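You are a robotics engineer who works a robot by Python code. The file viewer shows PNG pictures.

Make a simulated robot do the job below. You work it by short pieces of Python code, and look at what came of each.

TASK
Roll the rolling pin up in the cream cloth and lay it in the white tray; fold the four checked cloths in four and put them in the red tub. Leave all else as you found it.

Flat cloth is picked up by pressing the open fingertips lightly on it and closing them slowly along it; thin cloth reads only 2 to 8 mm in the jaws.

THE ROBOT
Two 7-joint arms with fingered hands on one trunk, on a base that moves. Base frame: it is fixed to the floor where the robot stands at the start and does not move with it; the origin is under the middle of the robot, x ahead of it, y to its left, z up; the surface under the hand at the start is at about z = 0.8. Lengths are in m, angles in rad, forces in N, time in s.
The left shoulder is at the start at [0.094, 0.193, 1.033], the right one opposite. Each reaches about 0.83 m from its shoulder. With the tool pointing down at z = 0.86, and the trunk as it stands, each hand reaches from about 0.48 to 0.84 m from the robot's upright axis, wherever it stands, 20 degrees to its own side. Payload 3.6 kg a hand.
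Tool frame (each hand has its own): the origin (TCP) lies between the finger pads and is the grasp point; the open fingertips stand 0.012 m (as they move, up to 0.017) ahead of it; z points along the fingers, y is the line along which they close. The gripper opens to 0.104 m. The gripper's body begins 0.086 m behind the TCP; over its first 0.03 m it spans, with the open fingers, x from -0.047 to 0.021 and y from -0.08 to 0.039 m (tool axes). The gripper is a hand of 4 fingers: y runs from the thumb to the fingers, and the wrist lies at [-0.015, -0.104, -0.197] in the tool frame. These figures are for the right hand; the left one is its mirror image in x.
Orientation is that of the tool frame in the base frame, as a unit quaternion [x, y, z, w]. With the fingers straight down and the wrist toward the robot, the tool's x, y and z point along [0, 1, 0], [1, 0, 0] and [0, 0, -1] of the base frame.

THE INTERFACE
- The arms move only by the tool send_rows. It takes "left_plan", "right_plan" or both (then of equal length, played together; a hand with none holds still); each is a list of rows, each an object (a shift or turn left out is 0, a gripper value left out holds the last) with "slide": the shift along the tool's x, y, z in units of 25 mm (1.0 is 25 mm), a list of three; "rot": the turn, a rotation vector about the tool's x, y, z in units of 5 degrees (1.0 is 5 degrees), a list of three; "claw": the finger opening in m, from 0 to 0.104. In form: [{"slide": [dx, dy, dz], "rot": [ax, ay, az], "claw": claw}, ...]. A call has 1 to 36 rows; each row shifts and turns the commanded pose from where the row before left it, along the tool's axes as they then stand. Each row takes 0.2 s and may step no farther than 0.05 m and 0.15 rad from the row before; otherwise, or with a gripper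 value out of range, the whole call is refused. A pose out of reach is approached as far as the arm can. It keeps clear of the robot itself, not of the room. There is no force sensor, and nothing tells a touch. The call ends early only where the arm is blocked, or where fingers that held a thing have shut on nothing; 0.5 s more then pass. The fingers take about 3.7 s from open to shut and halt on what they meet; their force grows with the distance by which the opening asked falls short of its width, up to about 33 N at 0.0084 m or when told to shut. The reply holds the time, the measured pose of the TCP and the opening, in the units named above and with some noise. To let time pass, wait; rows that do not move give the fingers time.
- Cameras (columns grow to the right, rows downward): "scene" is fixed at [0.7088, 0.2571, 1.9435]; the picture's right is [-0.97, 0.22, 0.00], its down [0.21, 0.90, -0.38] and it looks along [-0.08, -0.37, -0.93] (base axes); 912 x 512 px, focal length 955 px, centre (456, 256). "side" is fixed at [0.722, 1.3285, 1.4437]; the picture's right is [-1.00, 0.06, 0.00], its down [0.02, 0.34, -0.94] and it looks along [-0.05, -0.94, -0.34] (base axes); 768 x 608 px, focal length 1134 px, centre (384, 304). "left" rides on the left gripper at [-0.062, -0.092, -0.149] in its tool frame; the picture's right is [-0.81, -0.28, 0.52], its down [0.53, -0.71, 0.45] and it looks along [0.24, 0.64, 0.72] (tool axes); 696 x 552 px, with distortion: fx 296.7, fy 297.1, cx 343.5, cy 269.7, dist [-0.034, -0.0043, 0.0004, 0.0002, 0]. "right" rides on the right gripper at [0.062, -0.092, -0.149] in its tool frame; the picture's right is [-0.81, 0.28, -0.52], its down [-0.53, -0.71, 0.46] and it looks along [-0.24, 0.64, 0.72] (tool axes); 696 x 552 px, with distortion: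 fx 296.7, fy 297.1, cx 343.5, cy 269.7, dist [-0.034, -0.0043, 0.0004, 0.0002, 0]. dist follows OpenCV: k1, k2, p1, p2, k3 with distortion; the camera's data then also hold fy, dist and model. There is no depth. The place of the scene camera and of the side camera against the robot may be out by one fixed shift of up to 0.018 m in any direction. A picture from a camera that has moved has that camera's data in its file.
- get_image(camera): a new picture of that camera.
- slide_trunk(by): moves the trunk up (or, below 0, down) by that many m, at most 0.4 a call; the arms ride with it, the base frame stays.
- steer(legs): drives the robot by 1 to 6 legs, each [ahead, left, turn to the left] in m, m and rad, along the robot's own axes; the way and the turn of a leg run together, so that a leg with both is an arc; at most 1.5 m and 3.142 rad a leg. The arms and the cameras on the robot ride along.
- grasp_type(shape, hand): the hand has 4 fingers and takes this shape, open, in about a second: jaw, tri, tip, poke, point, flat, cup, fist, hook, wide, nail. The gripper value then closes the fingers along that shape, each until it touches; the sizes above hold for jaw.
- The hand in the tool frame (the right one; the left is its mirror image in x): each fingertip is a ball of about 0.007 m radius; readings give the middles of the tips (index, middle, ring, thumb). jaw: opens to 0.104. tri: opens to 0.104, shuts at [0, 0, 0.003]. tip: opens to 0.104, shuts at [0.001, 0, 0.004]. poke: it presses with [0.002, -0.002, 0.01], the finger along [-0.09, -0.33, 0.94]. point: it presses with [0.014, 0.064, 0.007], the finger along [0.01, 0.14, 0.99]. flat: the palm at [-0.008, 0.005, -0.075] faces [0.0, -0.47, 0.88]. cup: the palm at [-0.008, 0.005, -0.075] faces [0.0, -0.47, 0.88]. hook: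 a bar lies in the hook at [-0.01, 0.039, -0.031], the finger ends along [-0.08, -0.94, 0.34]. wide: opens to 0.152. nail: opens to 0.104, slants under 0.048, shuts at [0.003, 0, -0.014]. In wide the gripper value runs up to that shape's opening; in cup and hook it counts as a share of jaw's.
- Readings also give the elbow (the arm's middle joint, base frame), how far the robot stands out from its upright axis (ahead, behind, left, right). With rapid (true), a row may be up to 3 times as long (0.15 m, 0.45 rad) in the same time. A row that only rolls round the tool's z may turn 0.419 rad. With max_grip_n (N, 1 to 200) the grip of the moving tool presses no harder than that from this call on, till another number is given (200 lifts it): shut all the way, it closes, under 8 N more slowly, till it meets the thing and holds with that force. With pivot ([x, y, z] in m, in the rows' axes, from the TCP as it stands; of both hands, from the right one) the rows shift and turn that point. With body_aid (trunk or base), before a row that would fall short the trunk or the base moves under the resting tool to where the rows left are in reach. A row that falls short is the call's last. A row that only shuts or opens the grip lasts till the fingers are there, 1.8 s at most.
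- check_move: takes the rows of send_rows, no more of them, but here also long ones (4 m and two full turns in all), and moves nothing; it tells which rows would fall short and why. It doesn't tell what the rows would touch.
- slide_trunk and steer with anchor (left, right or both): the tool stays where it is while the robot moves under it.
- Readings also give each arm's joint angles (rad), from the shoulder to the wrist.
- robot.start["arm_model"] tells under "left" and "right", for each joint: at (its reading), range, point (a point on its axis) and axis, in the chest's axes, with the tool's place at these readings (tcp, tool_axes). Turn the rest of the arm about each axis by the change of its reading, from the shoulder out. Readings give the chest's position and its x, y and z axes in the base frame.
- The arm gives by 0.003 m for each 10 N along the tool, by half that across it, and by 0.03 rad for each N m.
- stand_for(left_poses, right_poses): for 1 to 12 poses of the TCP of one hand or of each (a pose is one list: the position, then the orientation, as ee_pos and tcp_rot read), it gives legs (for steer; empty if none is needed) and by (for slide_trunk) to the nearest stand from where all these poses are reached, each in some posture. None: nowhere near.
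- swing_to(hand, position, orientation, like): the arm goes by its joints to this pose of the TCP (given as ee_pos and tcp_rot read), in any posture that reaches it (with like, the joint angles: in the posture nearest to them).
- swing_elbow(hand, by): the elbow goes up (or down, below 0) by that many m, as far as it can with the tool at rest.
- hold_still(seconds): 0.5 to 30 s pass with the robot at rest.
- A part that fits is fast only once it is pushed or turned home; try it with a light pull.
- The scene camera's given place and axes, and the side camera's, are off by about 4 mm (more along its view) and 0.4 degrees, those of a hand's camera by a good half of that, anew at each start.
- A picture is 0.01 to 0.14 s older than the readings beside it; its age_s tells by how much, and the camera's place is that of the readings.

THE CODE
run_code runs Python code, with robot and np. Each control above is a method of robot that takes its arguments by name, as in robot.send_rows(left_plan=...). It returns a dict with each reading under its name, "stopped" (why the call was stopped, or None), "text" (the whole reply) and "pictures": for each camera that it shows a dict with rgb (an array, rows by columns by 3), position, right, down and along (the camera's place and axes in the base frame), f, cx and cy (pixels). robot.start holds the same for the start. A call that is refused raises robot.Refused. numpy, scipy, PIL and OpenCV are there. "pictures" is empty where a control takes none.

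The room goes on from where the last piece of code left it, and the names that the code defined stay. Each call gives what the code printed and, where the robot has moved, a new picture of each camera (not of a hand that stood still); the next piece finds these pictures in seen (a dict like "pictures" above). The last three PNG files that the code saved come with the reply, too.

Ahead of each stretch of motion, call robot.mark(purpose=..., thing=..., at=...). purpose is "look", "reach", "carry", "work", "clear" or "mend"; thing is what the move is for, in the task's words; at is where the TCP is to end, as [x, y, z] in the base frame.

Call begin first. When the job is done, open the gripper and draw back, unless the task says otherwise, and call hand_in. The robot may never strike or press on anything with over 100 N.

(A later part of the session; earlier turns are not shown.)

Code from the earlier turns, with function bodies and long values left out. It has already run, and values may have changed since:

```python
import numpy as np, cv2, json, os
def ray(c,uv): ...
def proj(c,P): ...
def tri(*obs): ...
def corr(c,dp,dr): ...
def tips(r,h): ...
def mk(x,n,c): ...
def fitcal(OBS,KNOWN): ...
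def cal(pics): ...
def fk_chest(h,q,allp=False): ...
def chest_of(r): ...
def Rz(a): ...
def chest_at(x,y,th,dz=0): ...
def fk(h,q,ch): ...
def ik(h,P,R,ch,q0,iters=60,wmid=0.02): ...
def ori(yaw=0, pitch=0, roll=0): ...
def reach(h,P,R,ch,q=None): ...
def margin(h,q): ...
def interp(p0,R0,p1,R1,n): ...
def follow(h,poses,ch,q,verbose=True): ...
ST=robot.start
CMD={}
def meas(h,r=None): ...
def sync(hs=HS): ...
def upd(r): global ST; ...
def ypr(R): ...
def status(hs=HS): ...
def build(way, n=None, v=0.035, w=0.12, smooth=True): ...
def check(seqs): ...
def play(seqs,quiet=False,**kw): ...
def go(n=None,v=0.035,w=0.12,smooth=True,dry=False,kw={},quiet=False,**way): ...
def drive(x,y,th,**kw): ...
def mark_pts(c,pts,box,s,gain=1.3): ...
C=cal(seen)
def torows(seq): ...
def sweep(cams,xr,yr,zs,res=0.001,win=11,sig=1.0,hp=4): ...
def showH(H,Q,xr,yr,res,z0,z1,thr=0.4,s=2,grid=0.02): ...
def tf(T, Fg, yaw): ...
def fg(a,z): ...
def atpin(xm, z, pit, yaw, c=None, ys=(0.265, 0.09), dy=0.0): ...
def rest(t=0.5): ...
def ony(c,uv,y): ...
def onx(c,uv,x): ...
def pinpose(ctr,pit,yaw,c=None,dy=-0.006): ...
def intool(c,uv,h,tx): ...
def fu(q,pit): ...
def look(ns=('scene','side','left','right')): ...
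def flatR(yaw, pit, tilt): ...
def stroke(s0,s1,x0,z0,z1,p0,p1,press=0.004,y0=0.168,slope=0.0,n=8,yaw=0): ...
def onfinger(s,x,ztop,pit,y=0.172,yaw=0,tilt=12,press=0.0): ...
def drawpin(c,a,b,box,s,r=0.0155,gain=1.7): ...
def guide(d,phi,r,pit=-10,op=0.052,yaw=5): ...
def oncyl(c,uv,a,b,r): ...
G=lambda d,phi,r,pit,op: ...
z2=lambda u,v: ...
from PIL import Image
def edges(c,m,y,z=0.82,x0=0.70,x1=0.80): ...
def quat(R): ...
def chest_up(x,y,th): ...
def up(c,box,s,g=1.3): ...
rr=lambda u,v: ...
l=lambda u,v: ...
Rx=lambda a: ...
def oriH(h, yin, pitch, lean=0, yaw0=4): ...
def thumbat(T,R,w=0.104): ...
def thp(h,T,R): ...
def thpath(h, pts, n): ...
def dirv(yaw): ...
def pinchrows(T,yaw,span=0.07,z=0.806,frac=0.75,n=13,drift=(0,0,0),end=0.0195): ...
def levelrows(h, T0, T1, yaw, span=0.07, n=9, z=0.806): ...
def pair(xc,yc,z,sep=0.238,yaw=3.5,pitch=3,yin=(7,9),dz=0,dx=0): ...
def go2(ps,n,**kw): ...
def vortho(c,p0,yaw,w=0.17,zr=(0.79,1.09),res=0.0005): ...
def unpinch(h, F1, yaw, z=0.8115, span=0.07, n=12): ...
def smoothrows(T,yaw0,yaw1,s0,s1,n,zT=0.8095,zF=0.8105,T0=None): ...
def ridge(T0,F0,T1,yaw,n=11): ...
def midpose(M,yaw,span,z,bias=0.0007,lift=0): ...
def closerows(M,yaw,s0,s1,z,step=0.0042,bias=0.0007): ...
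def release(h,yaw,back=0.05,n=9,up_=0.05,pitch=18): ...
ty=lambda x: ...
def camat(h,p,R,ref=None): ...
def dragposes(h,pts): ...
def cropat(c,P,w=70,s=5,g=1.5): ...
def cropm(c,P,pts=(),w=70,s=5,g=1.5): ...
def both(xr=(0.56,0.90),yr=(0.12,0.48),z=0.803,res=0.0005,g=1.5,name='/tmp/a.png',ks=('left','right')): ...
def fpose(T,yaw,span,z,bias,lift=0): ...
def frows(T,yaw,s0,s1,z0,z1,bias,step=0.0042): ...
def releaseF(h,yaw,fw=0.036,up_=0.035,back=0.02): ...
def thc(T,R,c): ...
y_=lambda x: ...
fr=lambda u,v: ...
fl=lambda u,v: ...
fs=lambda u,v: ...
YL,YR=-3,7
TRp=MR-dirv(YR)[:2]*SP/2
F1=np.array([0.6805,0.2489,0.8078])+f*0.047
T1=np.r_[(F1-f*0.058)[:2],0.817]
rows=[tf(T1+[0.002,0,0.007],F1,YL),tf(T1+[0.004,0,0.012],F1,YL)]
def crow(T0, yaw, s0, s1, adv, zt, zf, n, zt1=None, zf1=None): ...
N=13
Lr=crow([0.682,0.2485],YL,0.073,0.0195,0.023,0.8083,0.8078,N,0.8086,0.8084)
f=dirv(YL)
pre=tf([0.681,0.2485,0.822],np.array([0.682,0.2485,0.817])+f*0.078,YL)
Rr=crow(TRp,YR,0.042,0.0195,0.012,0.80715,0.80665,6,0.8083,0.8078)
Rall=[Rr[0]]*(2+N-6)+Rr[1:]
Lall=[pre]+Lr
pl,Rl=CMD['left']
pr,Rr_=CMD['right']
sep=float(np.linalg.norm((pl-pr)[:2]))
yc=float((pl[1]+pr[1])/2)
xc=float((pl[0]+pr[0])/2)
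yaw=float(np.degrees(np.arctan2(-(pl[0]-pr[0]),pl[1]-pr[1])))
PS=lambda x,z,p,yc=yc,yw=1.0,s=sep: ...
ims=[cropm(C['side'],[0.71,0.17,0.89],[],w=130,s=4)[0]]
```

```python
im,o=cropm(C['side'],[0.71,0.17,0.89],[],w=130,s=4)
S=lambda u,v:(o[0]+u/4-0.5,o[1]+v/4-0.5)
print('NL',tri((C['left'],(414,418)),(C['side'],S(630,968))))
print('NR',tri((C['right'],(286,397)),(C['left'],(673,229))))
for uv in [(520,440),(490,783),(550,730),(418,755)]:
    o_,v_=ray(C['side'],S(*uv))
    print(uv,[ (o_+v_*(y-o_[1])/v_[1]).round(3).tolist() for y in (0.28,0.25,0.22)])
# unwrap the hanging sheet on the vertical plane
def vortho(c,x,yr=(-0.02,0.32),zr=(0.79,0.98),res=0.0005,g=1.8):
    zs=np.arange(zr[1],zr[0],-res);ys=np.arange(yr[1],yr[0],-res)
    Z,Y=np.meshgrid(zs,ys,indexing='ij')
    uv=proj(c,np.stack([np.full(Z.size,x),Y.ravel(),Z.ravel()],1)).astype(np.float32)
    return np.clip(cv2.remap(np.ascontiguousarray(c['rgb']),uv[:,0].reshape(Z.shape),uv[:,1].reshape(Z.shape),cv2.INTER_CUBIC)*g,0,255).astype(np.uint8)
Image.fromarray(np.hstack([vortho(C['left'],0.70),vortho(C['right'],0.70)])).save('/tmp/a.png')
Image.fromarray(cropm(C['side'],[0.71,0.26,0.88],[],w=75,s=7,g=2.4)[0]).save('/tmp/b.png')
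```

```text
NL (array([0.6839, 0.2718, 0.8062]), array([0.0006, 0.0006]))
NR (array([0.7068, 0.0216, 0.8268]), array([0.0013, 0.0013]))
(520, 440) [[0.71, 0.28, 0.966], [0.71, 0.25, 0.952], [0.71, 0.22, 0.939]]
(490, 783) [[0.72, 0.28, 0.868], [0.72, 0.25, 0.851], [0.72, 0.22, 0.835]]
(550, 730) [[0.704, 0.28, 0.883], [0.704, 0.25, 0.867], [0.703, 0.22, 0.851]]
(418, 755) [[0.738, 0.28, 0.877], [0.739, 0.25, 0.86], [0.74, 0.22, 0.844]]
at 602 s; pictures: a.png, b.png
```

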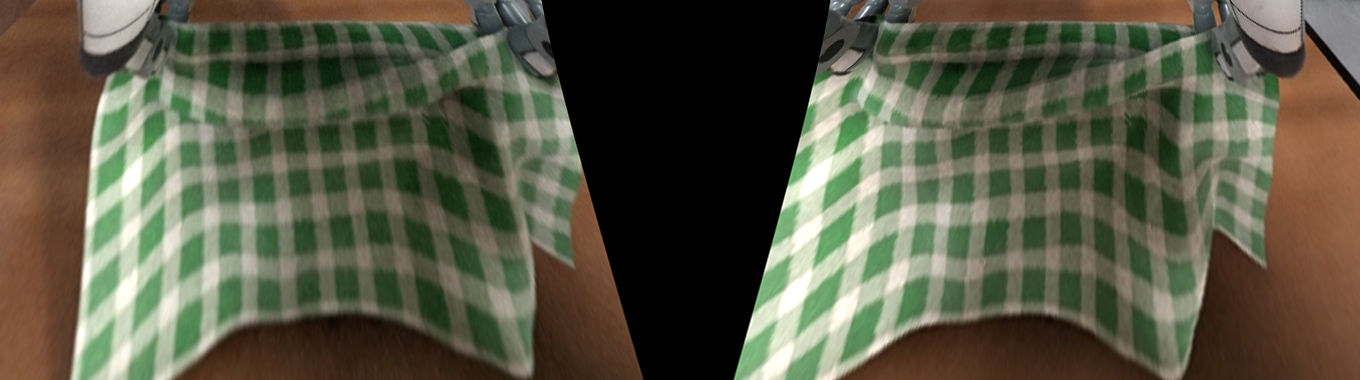

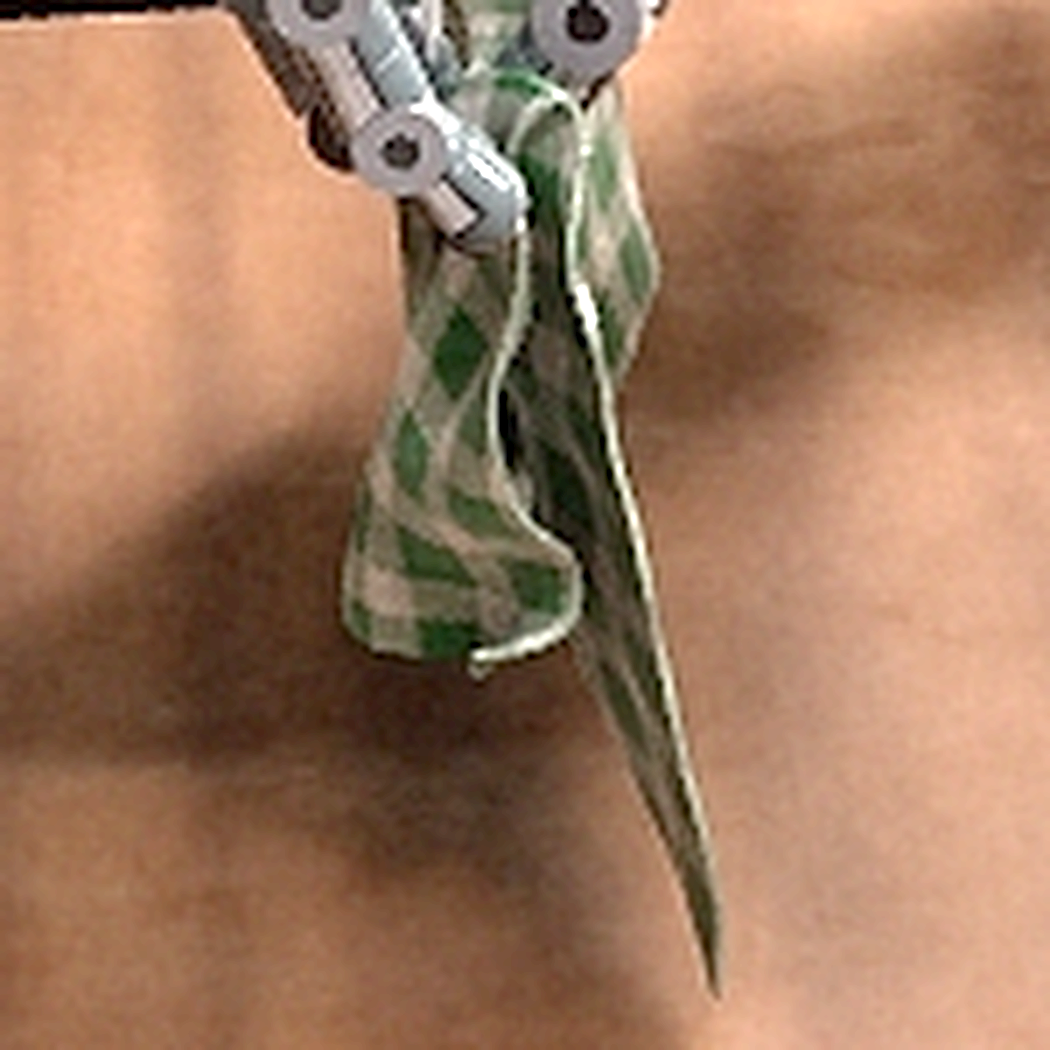

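```python
sp=sep+0.003
PS=lambda x,z,p,yw=2.0: pair(x,yc,z,sp,yw,p,(3,5))
robot.mark(purpose='mend',thing='green checked cloth',at=[0.76,0.248,0.826])
go2([PS(0.672,0.955,4),PS(0.645,0.950,2),PS(0.655,0.929,0),PS(0.677,0.909,-1),PS(0.717,0.872,-4),PS(0.764,0.826,-8)],[3,3,2,2,3,4])
look()
both((0.54,0.90),(-0.04,0.34),0.803,0.0005,1.5,'/tmp/a.png',('left','right'))
Image.fromarray(cropm(C['side'],[0.70,0.2,0.82],[],w=130,s=4)[0]).save('/tmp/c.png')
```

```text
rows 17
t=606.0 stopped=None base=[0.1148, 0.1236, 0.061]
  left [0.7614 0.2486 0.8245] ypr [-1.1 -7.9 -0.1] meas-cmd mm [ 1.   0.3 -1.5] deg [-0.1 -0.1 -0.1] w 0.0031 q [ 2.06  0.48 -1.34  1.43  1.04 -1.37  0.85] elb [0.475, 0.461, 0.997]
  right [0.7683 0.043  0.8256] ypr [ 7.3 -8.  -0.3] meas-cmd mm [ 0.7 -0.3 -0.4] deg [-0.3 -0.1  0.3] w 0.002 q [ 1.99  0.57 -1.23  1.49 -2.13  1.42 -2.35] elb [0.502, -0.19, 0.982]
at 606 s; pictures: scene, right, left, side, a.png, c.png
```

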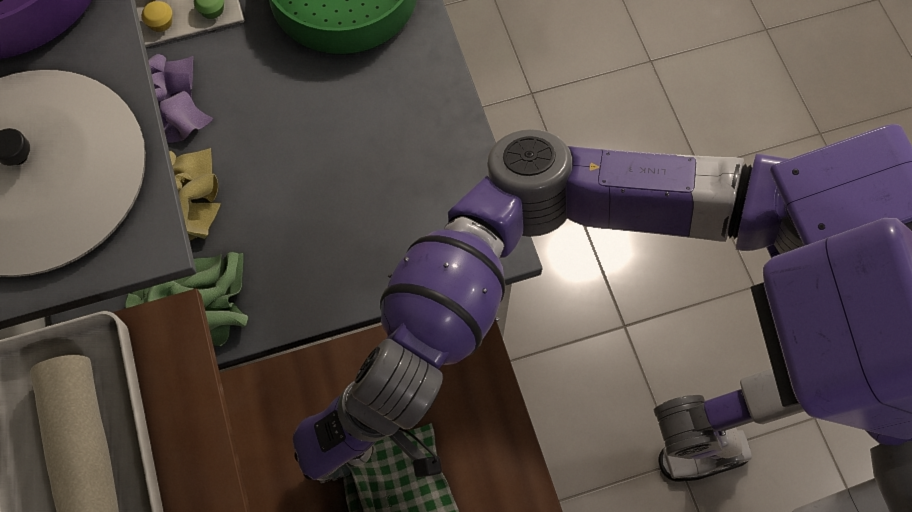

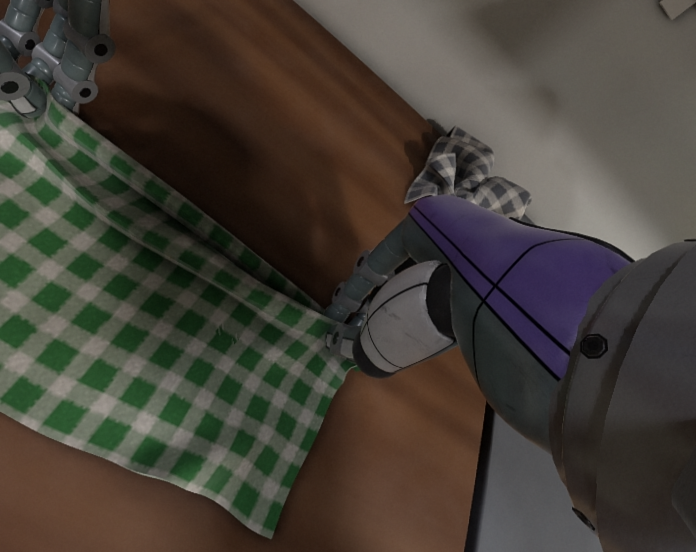

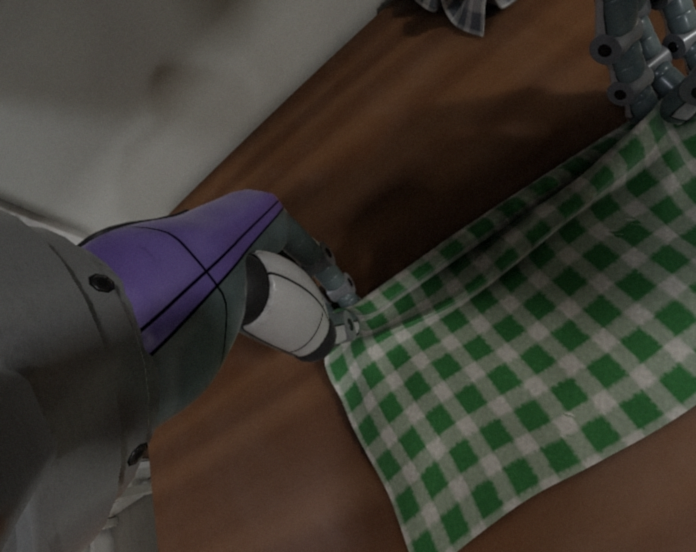

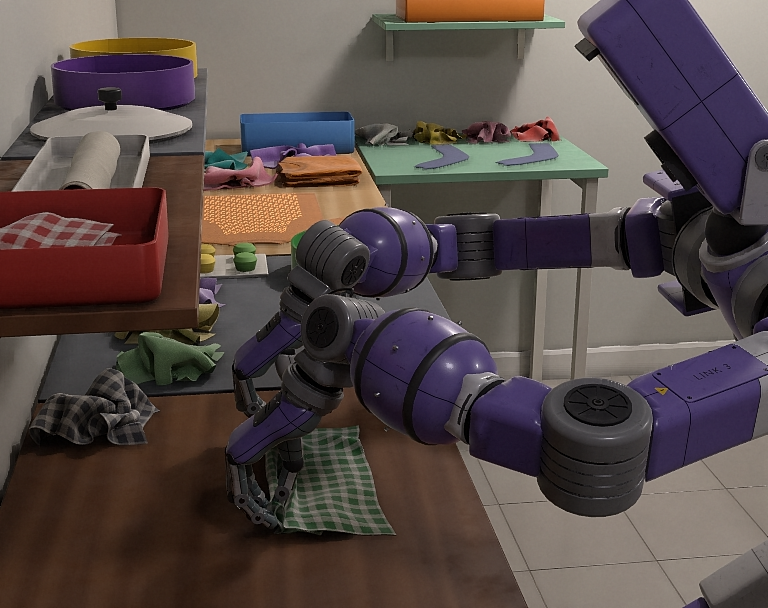

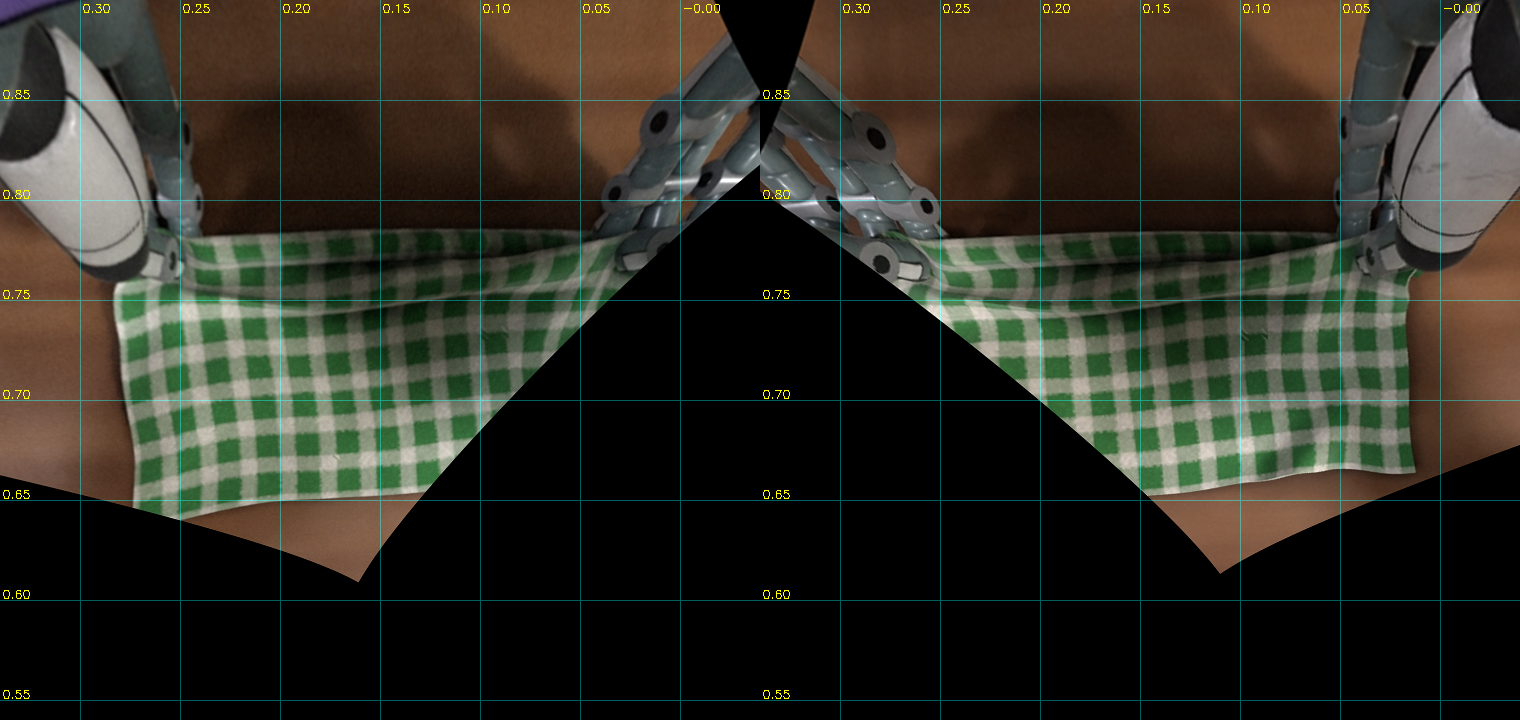

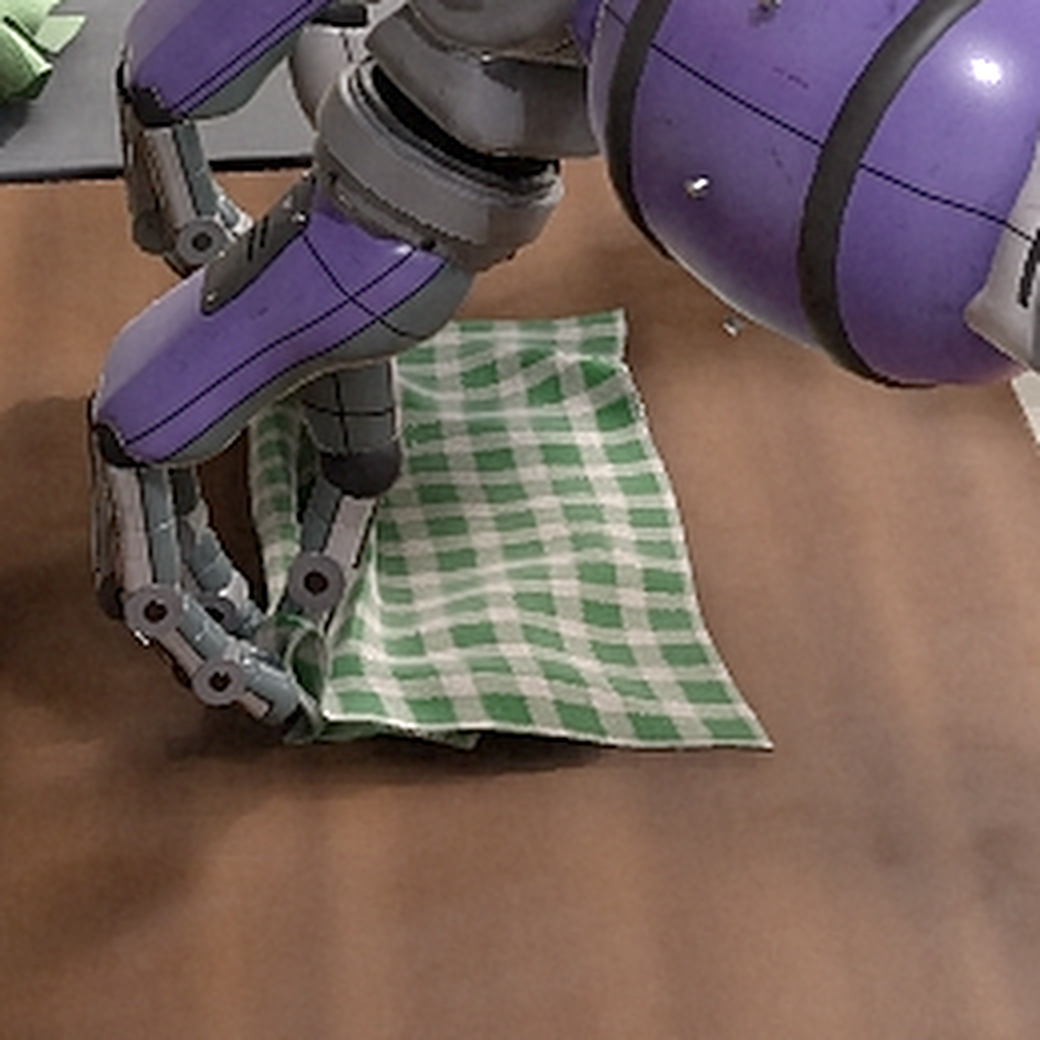

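```python
rl=releaseF('left',-1);rr=releaseF('right',7)
pl=tf([0.635,0.258,0.865],[0.690,0.258,0.865],0);pr=tf([0.660,0.024,0.865],[0.715,0.024,0.865],0)
robot.mark(purpose='mend',thing='green checked cloth',at=[float(v) for v in pl[0]])
go(left=rl+[pl],right=rr+[pr],n=[8,4,5],kw=dict(max_grip_n=200))
look()
both((0.56,0.86),(-0.04,0.34),0.803,0.0005,1.5,'/tmp/a.png',('left','right'))
Image.fromarray(cropm(C['side'],[0.70,0.2,0.81],[],w=120,s=4)[0]).save('/tmp/c.png')
```

```text
rows 17
t=610.1 stopped=None base=[0.1148, 0.1236, 0.061]
  left [0.6633 0.2579 0.866 ] ypr [0.2 1.6 0.2] meas-cmd mm [ 0.9 -0.1 -2.5] deg [ 0.2 -0.6  0.2] w 0.0392 q [ 2.07  0.75 -1.32  2.05  0.93 -1.51  1.19] elb [0.43, 0.529, 1.007]
  right [0.6883 0.0234 0.8678] ypr [ 0.4  1.5 -0. ] meas-cmd mm [ 0.9 -0.6 -0.7] deg [-0.  -0.4  0.4] w 0.0385 q [ 1.97  0.79 -1.19  2.03 -2.26  1.59 -1.97] elb [0.468, -0.249, 0.989]
at 610 s; pictures: scene, right, left, side, a.png, c.png
```

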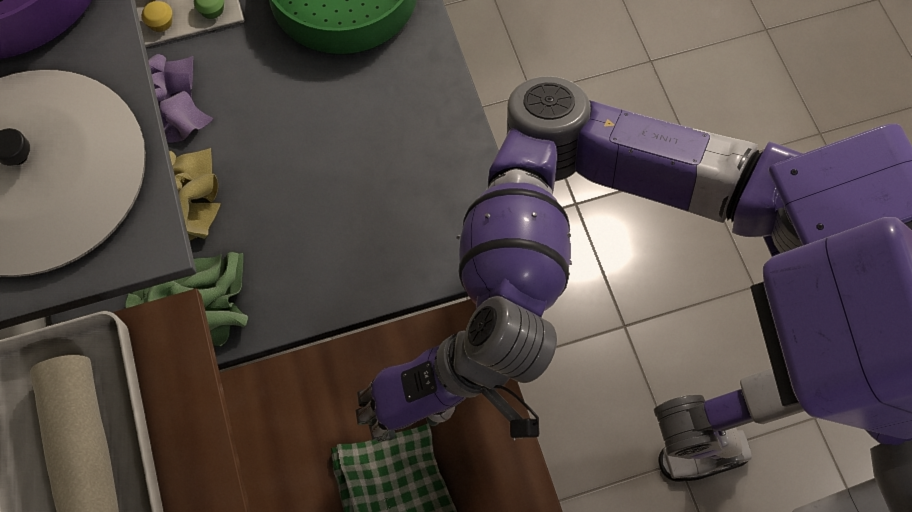

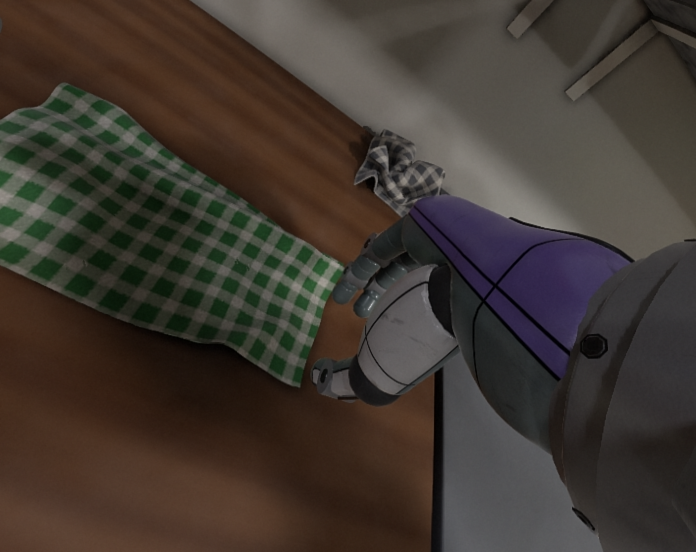

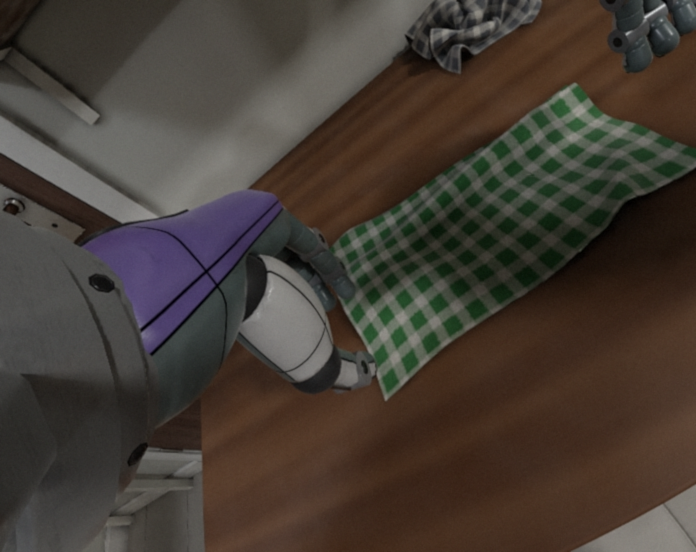

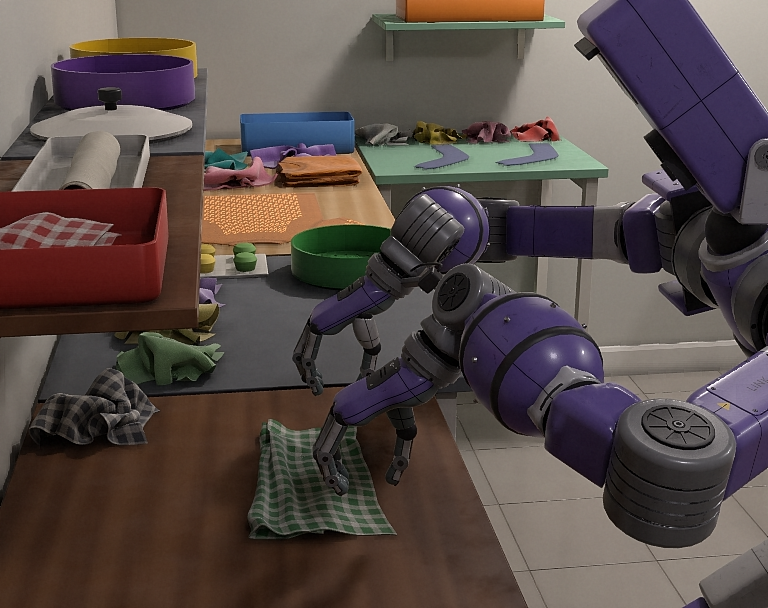

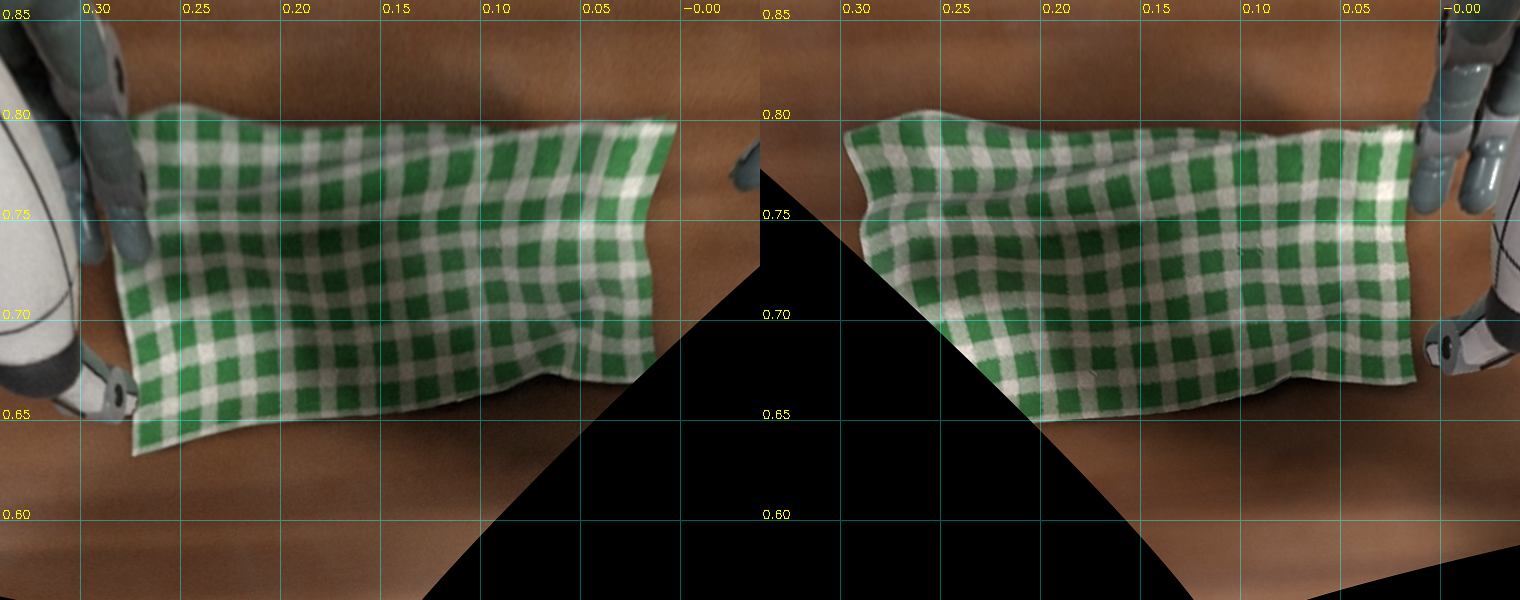

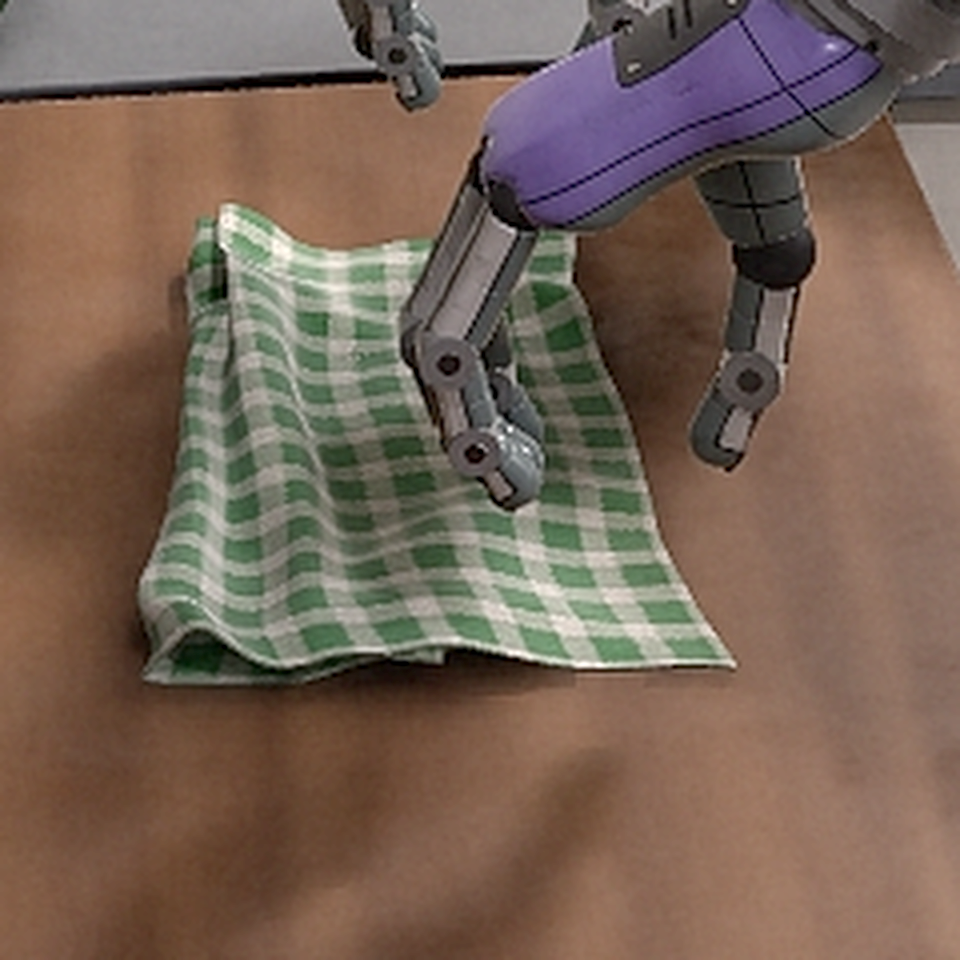

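```python
N=9;YL2=2;YR2=-5
Lr=crow([0.643,0.2635],YL2,0.055,0.0195,0.010,0.8070,0.8074,N,0.8080,0.8082)
Rr=crow([0.678,0.0215],YR2,0.055,0.0195,0.010,0.8068,0.8063,N,0.8078,0.8074)
upz=lambda p,d:(p[0]+[0,0,d],p[1],p[2])
Lall=[upz(Lr[0],0.014)]+Lr;Rall=[upz(Rr[0],0.014)]+Rr
go(left=Lall,right=Rall,n=[3,3]+[1]*N,smooth=False,dry=True)
robot.mark(purpose='reach',thing='green checked cloth',at=[float(v) for v in Lall[-1][0]])
go(left=Lall,right=Rall,n=[3,3]+[1]*N,smooth=False)
print(tips(ST,'left'),tips(ST,'right'))
look()
both((0.56,0.86),(-0.04,0.34),0.803,0.0005,1.5,'/tmp/a.png',('left','right'))
Image.fromarray(cropm(C['side'],[0.70,0.2,0.81],[],w=120,s=4)[0]).save('/tmp/c.png')
ims=[cropm(C['left'],tips(ST,'left')[3],[],w=110,s=3,g=1.7)[0],cropm(C['right'],tips(ST,'right')[3],[],w=110,s=3,g=1.7)[0]]
Image.fromarray(np.hstack(ims)).save('/tmp/b.png')
```

```text
rows 15 every row is in reach
left fingertips at the last pose, as now bent (base frame): [[0.691, 0.259, 0.808], [0.69, 0.276, 0.807], [0.69, 0.293, 0.811], [0.637, 0.264, 0.805]]
right fingertips at the last pose, as now bent (base frame): [[0.726, 0.023, 0.806], [0.723, 0.006, 0.807], [0.723, -0.01, 0.81], [0.672, 0.022, 0.806]]
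rows 15
t=613.6 stopped=None base=[0.1147, 0.1236, 0.061]
  left [0.6638 0.2632 0.8123] ypr [ 2.2  3.9 -0.6] meas-cmd mm [ 1.3 -1.   0.7] deg [-0.5 -0.5  0.2] w 0.0055 q [ 1.96  0.78 -1.39  2.08  0.75 -1.43  1.28] elb [0.42, 0.535, 0.979]
  right [0.6976 0.0197 0.8111] ypr [-4.6  1.7  0.1] meas-cmd mm [ 0.  -0.1  0. ] deg [ 0.1 -0.   0.4] w 0.0048 q [ 1.87  0.78 -1.25  2.   -2.4   1.54 -1.88] elb [0.464, -0.246, 0.962]
[[0.6733 0.2582 0.8106]
 [0.6706 0.2733 0.8109]
 [0.6697 0.2912 0.8122]
 [0.6666 0.2647 0.8145]] [[ 0.7043  0.0281  0.8092]
 [ 0.7037  0.0087  0.8094]
 [ 0.7011 -0.0075  0.8099]
 [ 0.7032  0.0177  0.8147]]
at 614 s; pictures: scene, right, left, side, a.png, c.png, b.png
```

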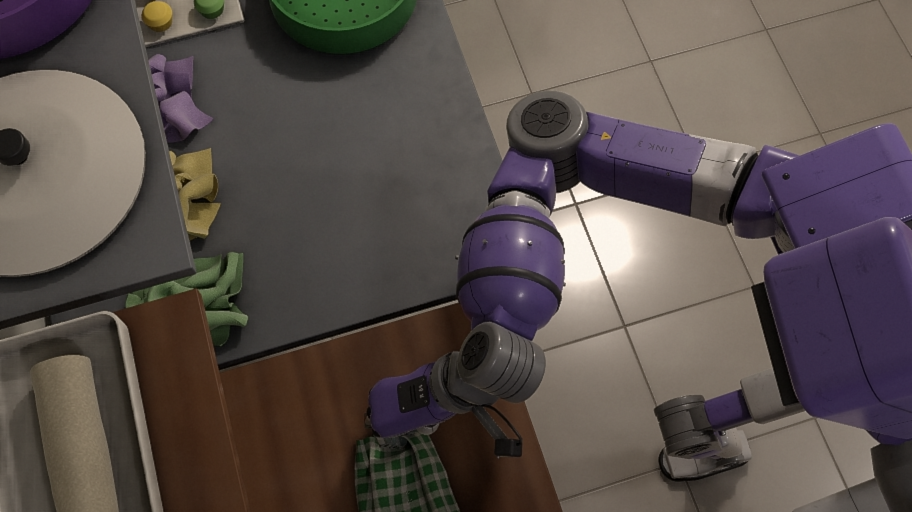

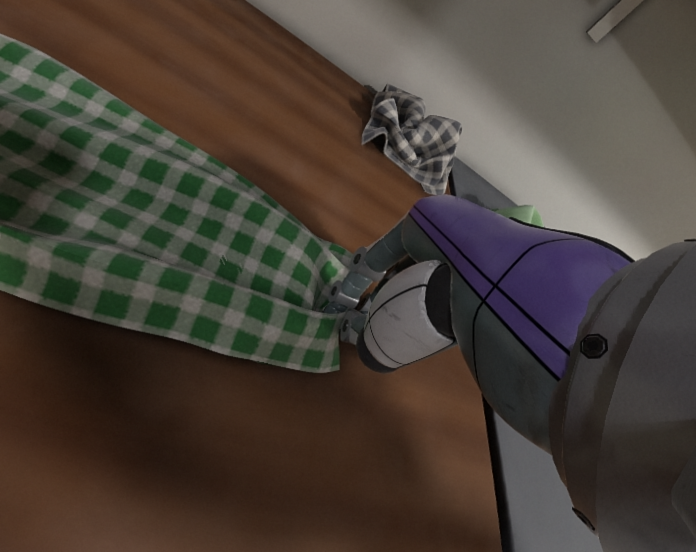

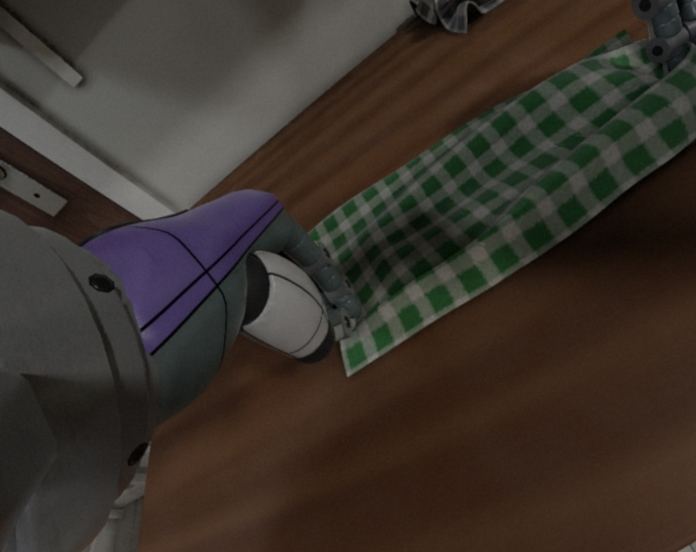

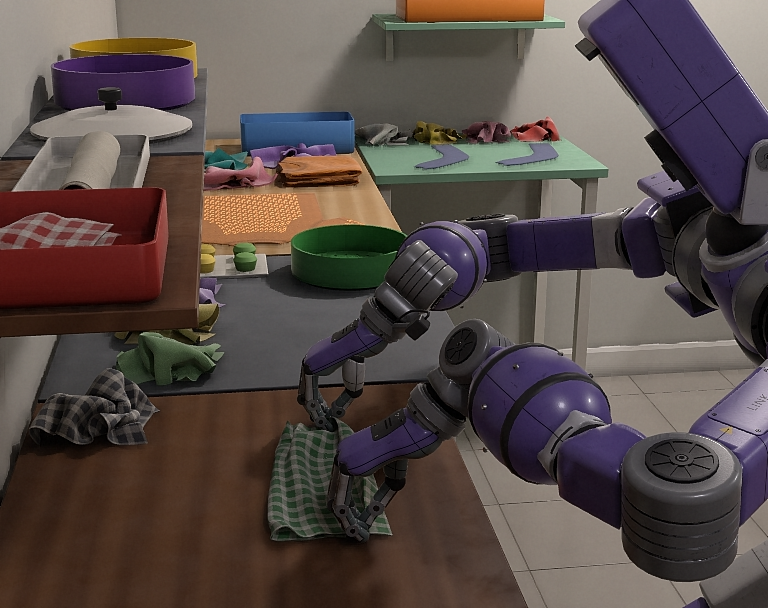

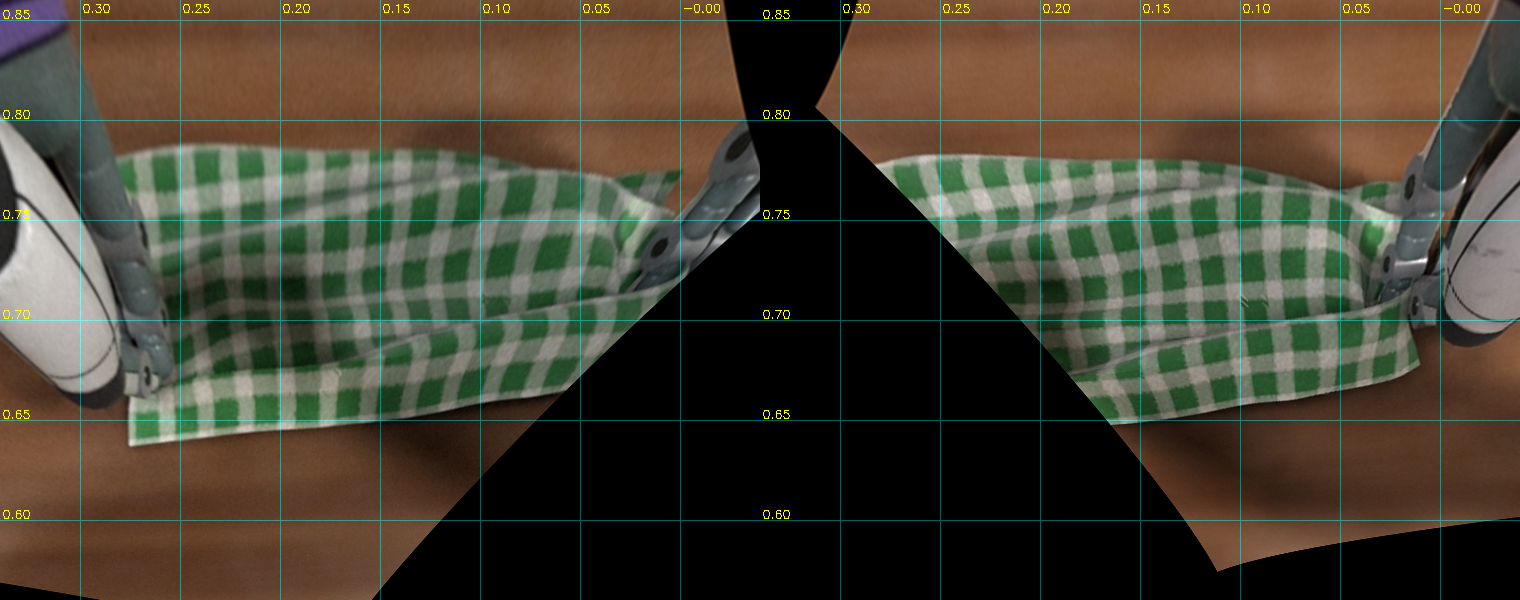

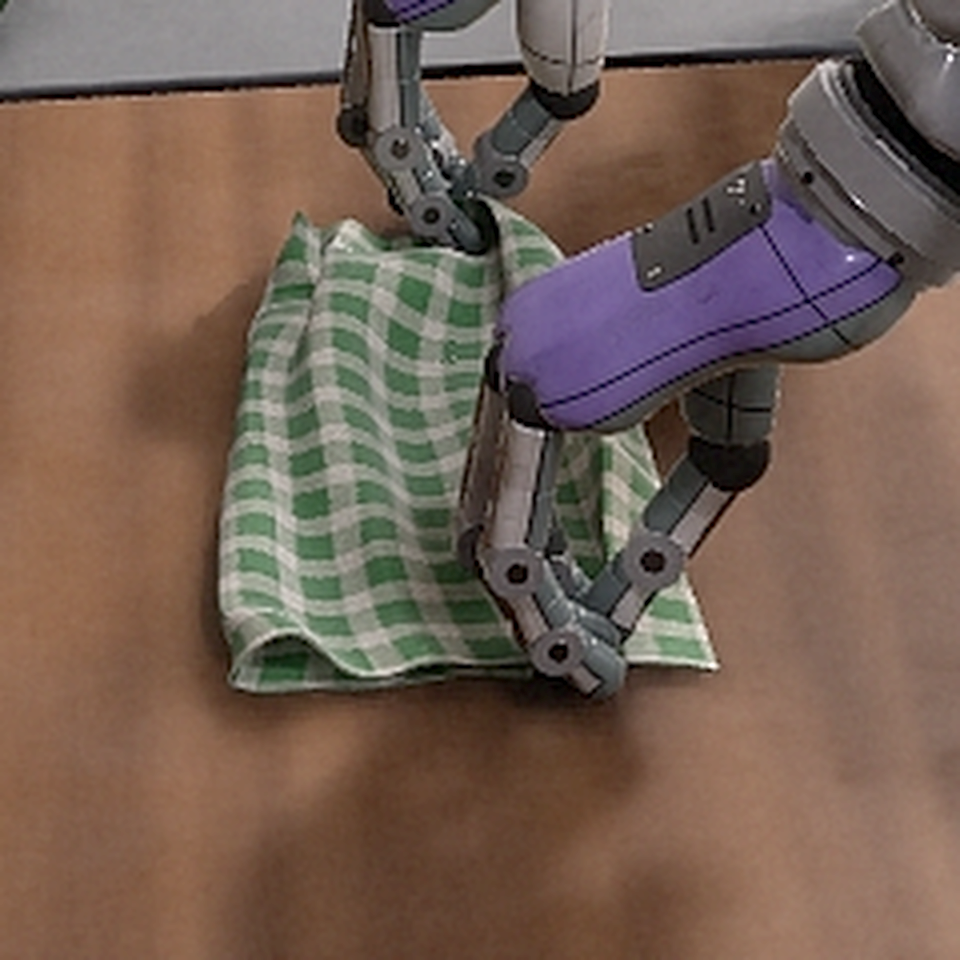

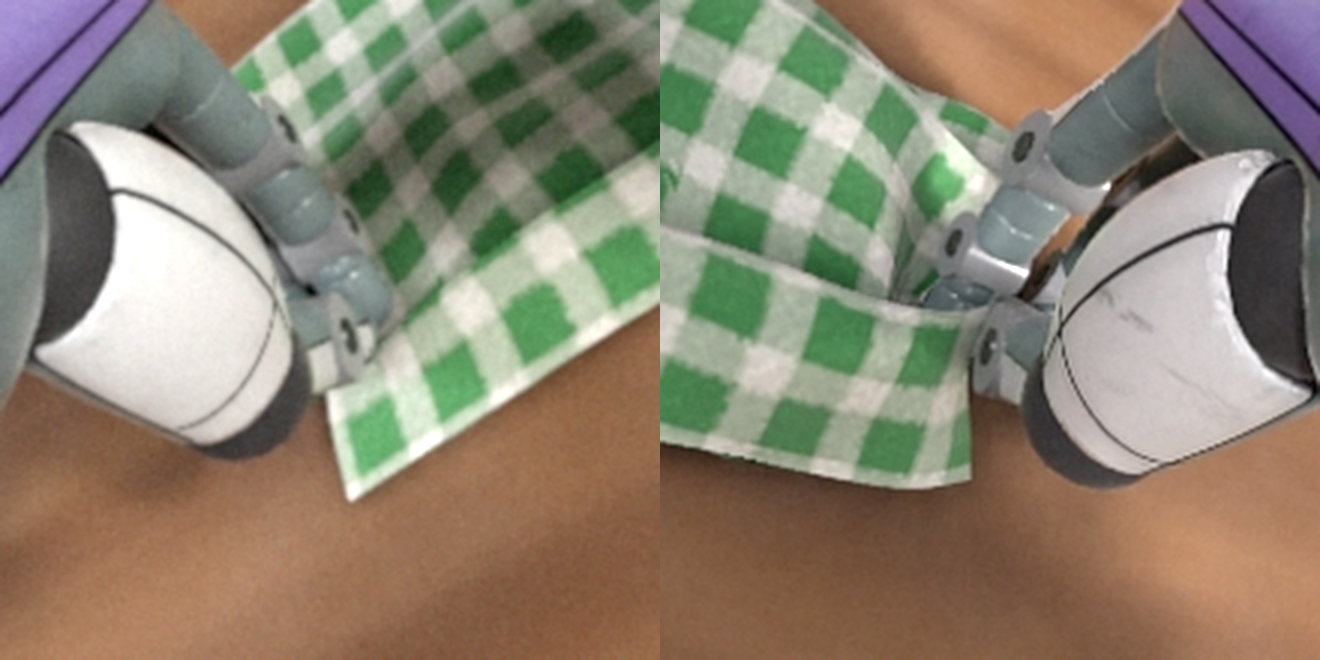

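```python
tl=tips(ST,'left');tr_=tips(ST,'right')
a=[cropm(C['left'],tl[3],list(tl),w=45,s=8,g=1.8)[0],cropm(C['right'],tr_[3],list(tr_),w=45,s=8,g=1.8)[0]]
Image.fromarray(np.hstack(a)).save('/tmp/a.png')
b=[cropm(C['side'],tl[3],list(tl),w=36,s=10,g=1.8)[0],cropm(C['side'],tr_[3],list(tr_),w=36,s=10,g=1.8)[0]]
Image.fromarray(np.hstack(b)).save('/tmp/b.png')
c=[cropm(C['scene'],tr_[3],list(tr_),w=45,s=8,g=1.8)[0]]
Image.fromarray(np.hstack(c)).save('/tmp/c.png')
print(np.array(ST['left_fingertips']),np.array(ST['right_fingertips']))
```

```text
[[-0.0053  0.0092  0.0024]
 [ 0.0098  0.0071  0.0018]
 [ 0.0278  0.007   0.0003]
 [ 0.0014  0.003  -0.002 ]] [[ 0.0089  0.0059  0.0021]
 [-0.0105  0.0069  0.0019]
 [-0.0268  0.0056  0.0013]
 [-0.0015  0.0058 -0.0034]]
at 614 s; pictures: a.png, b.png, c.png
```

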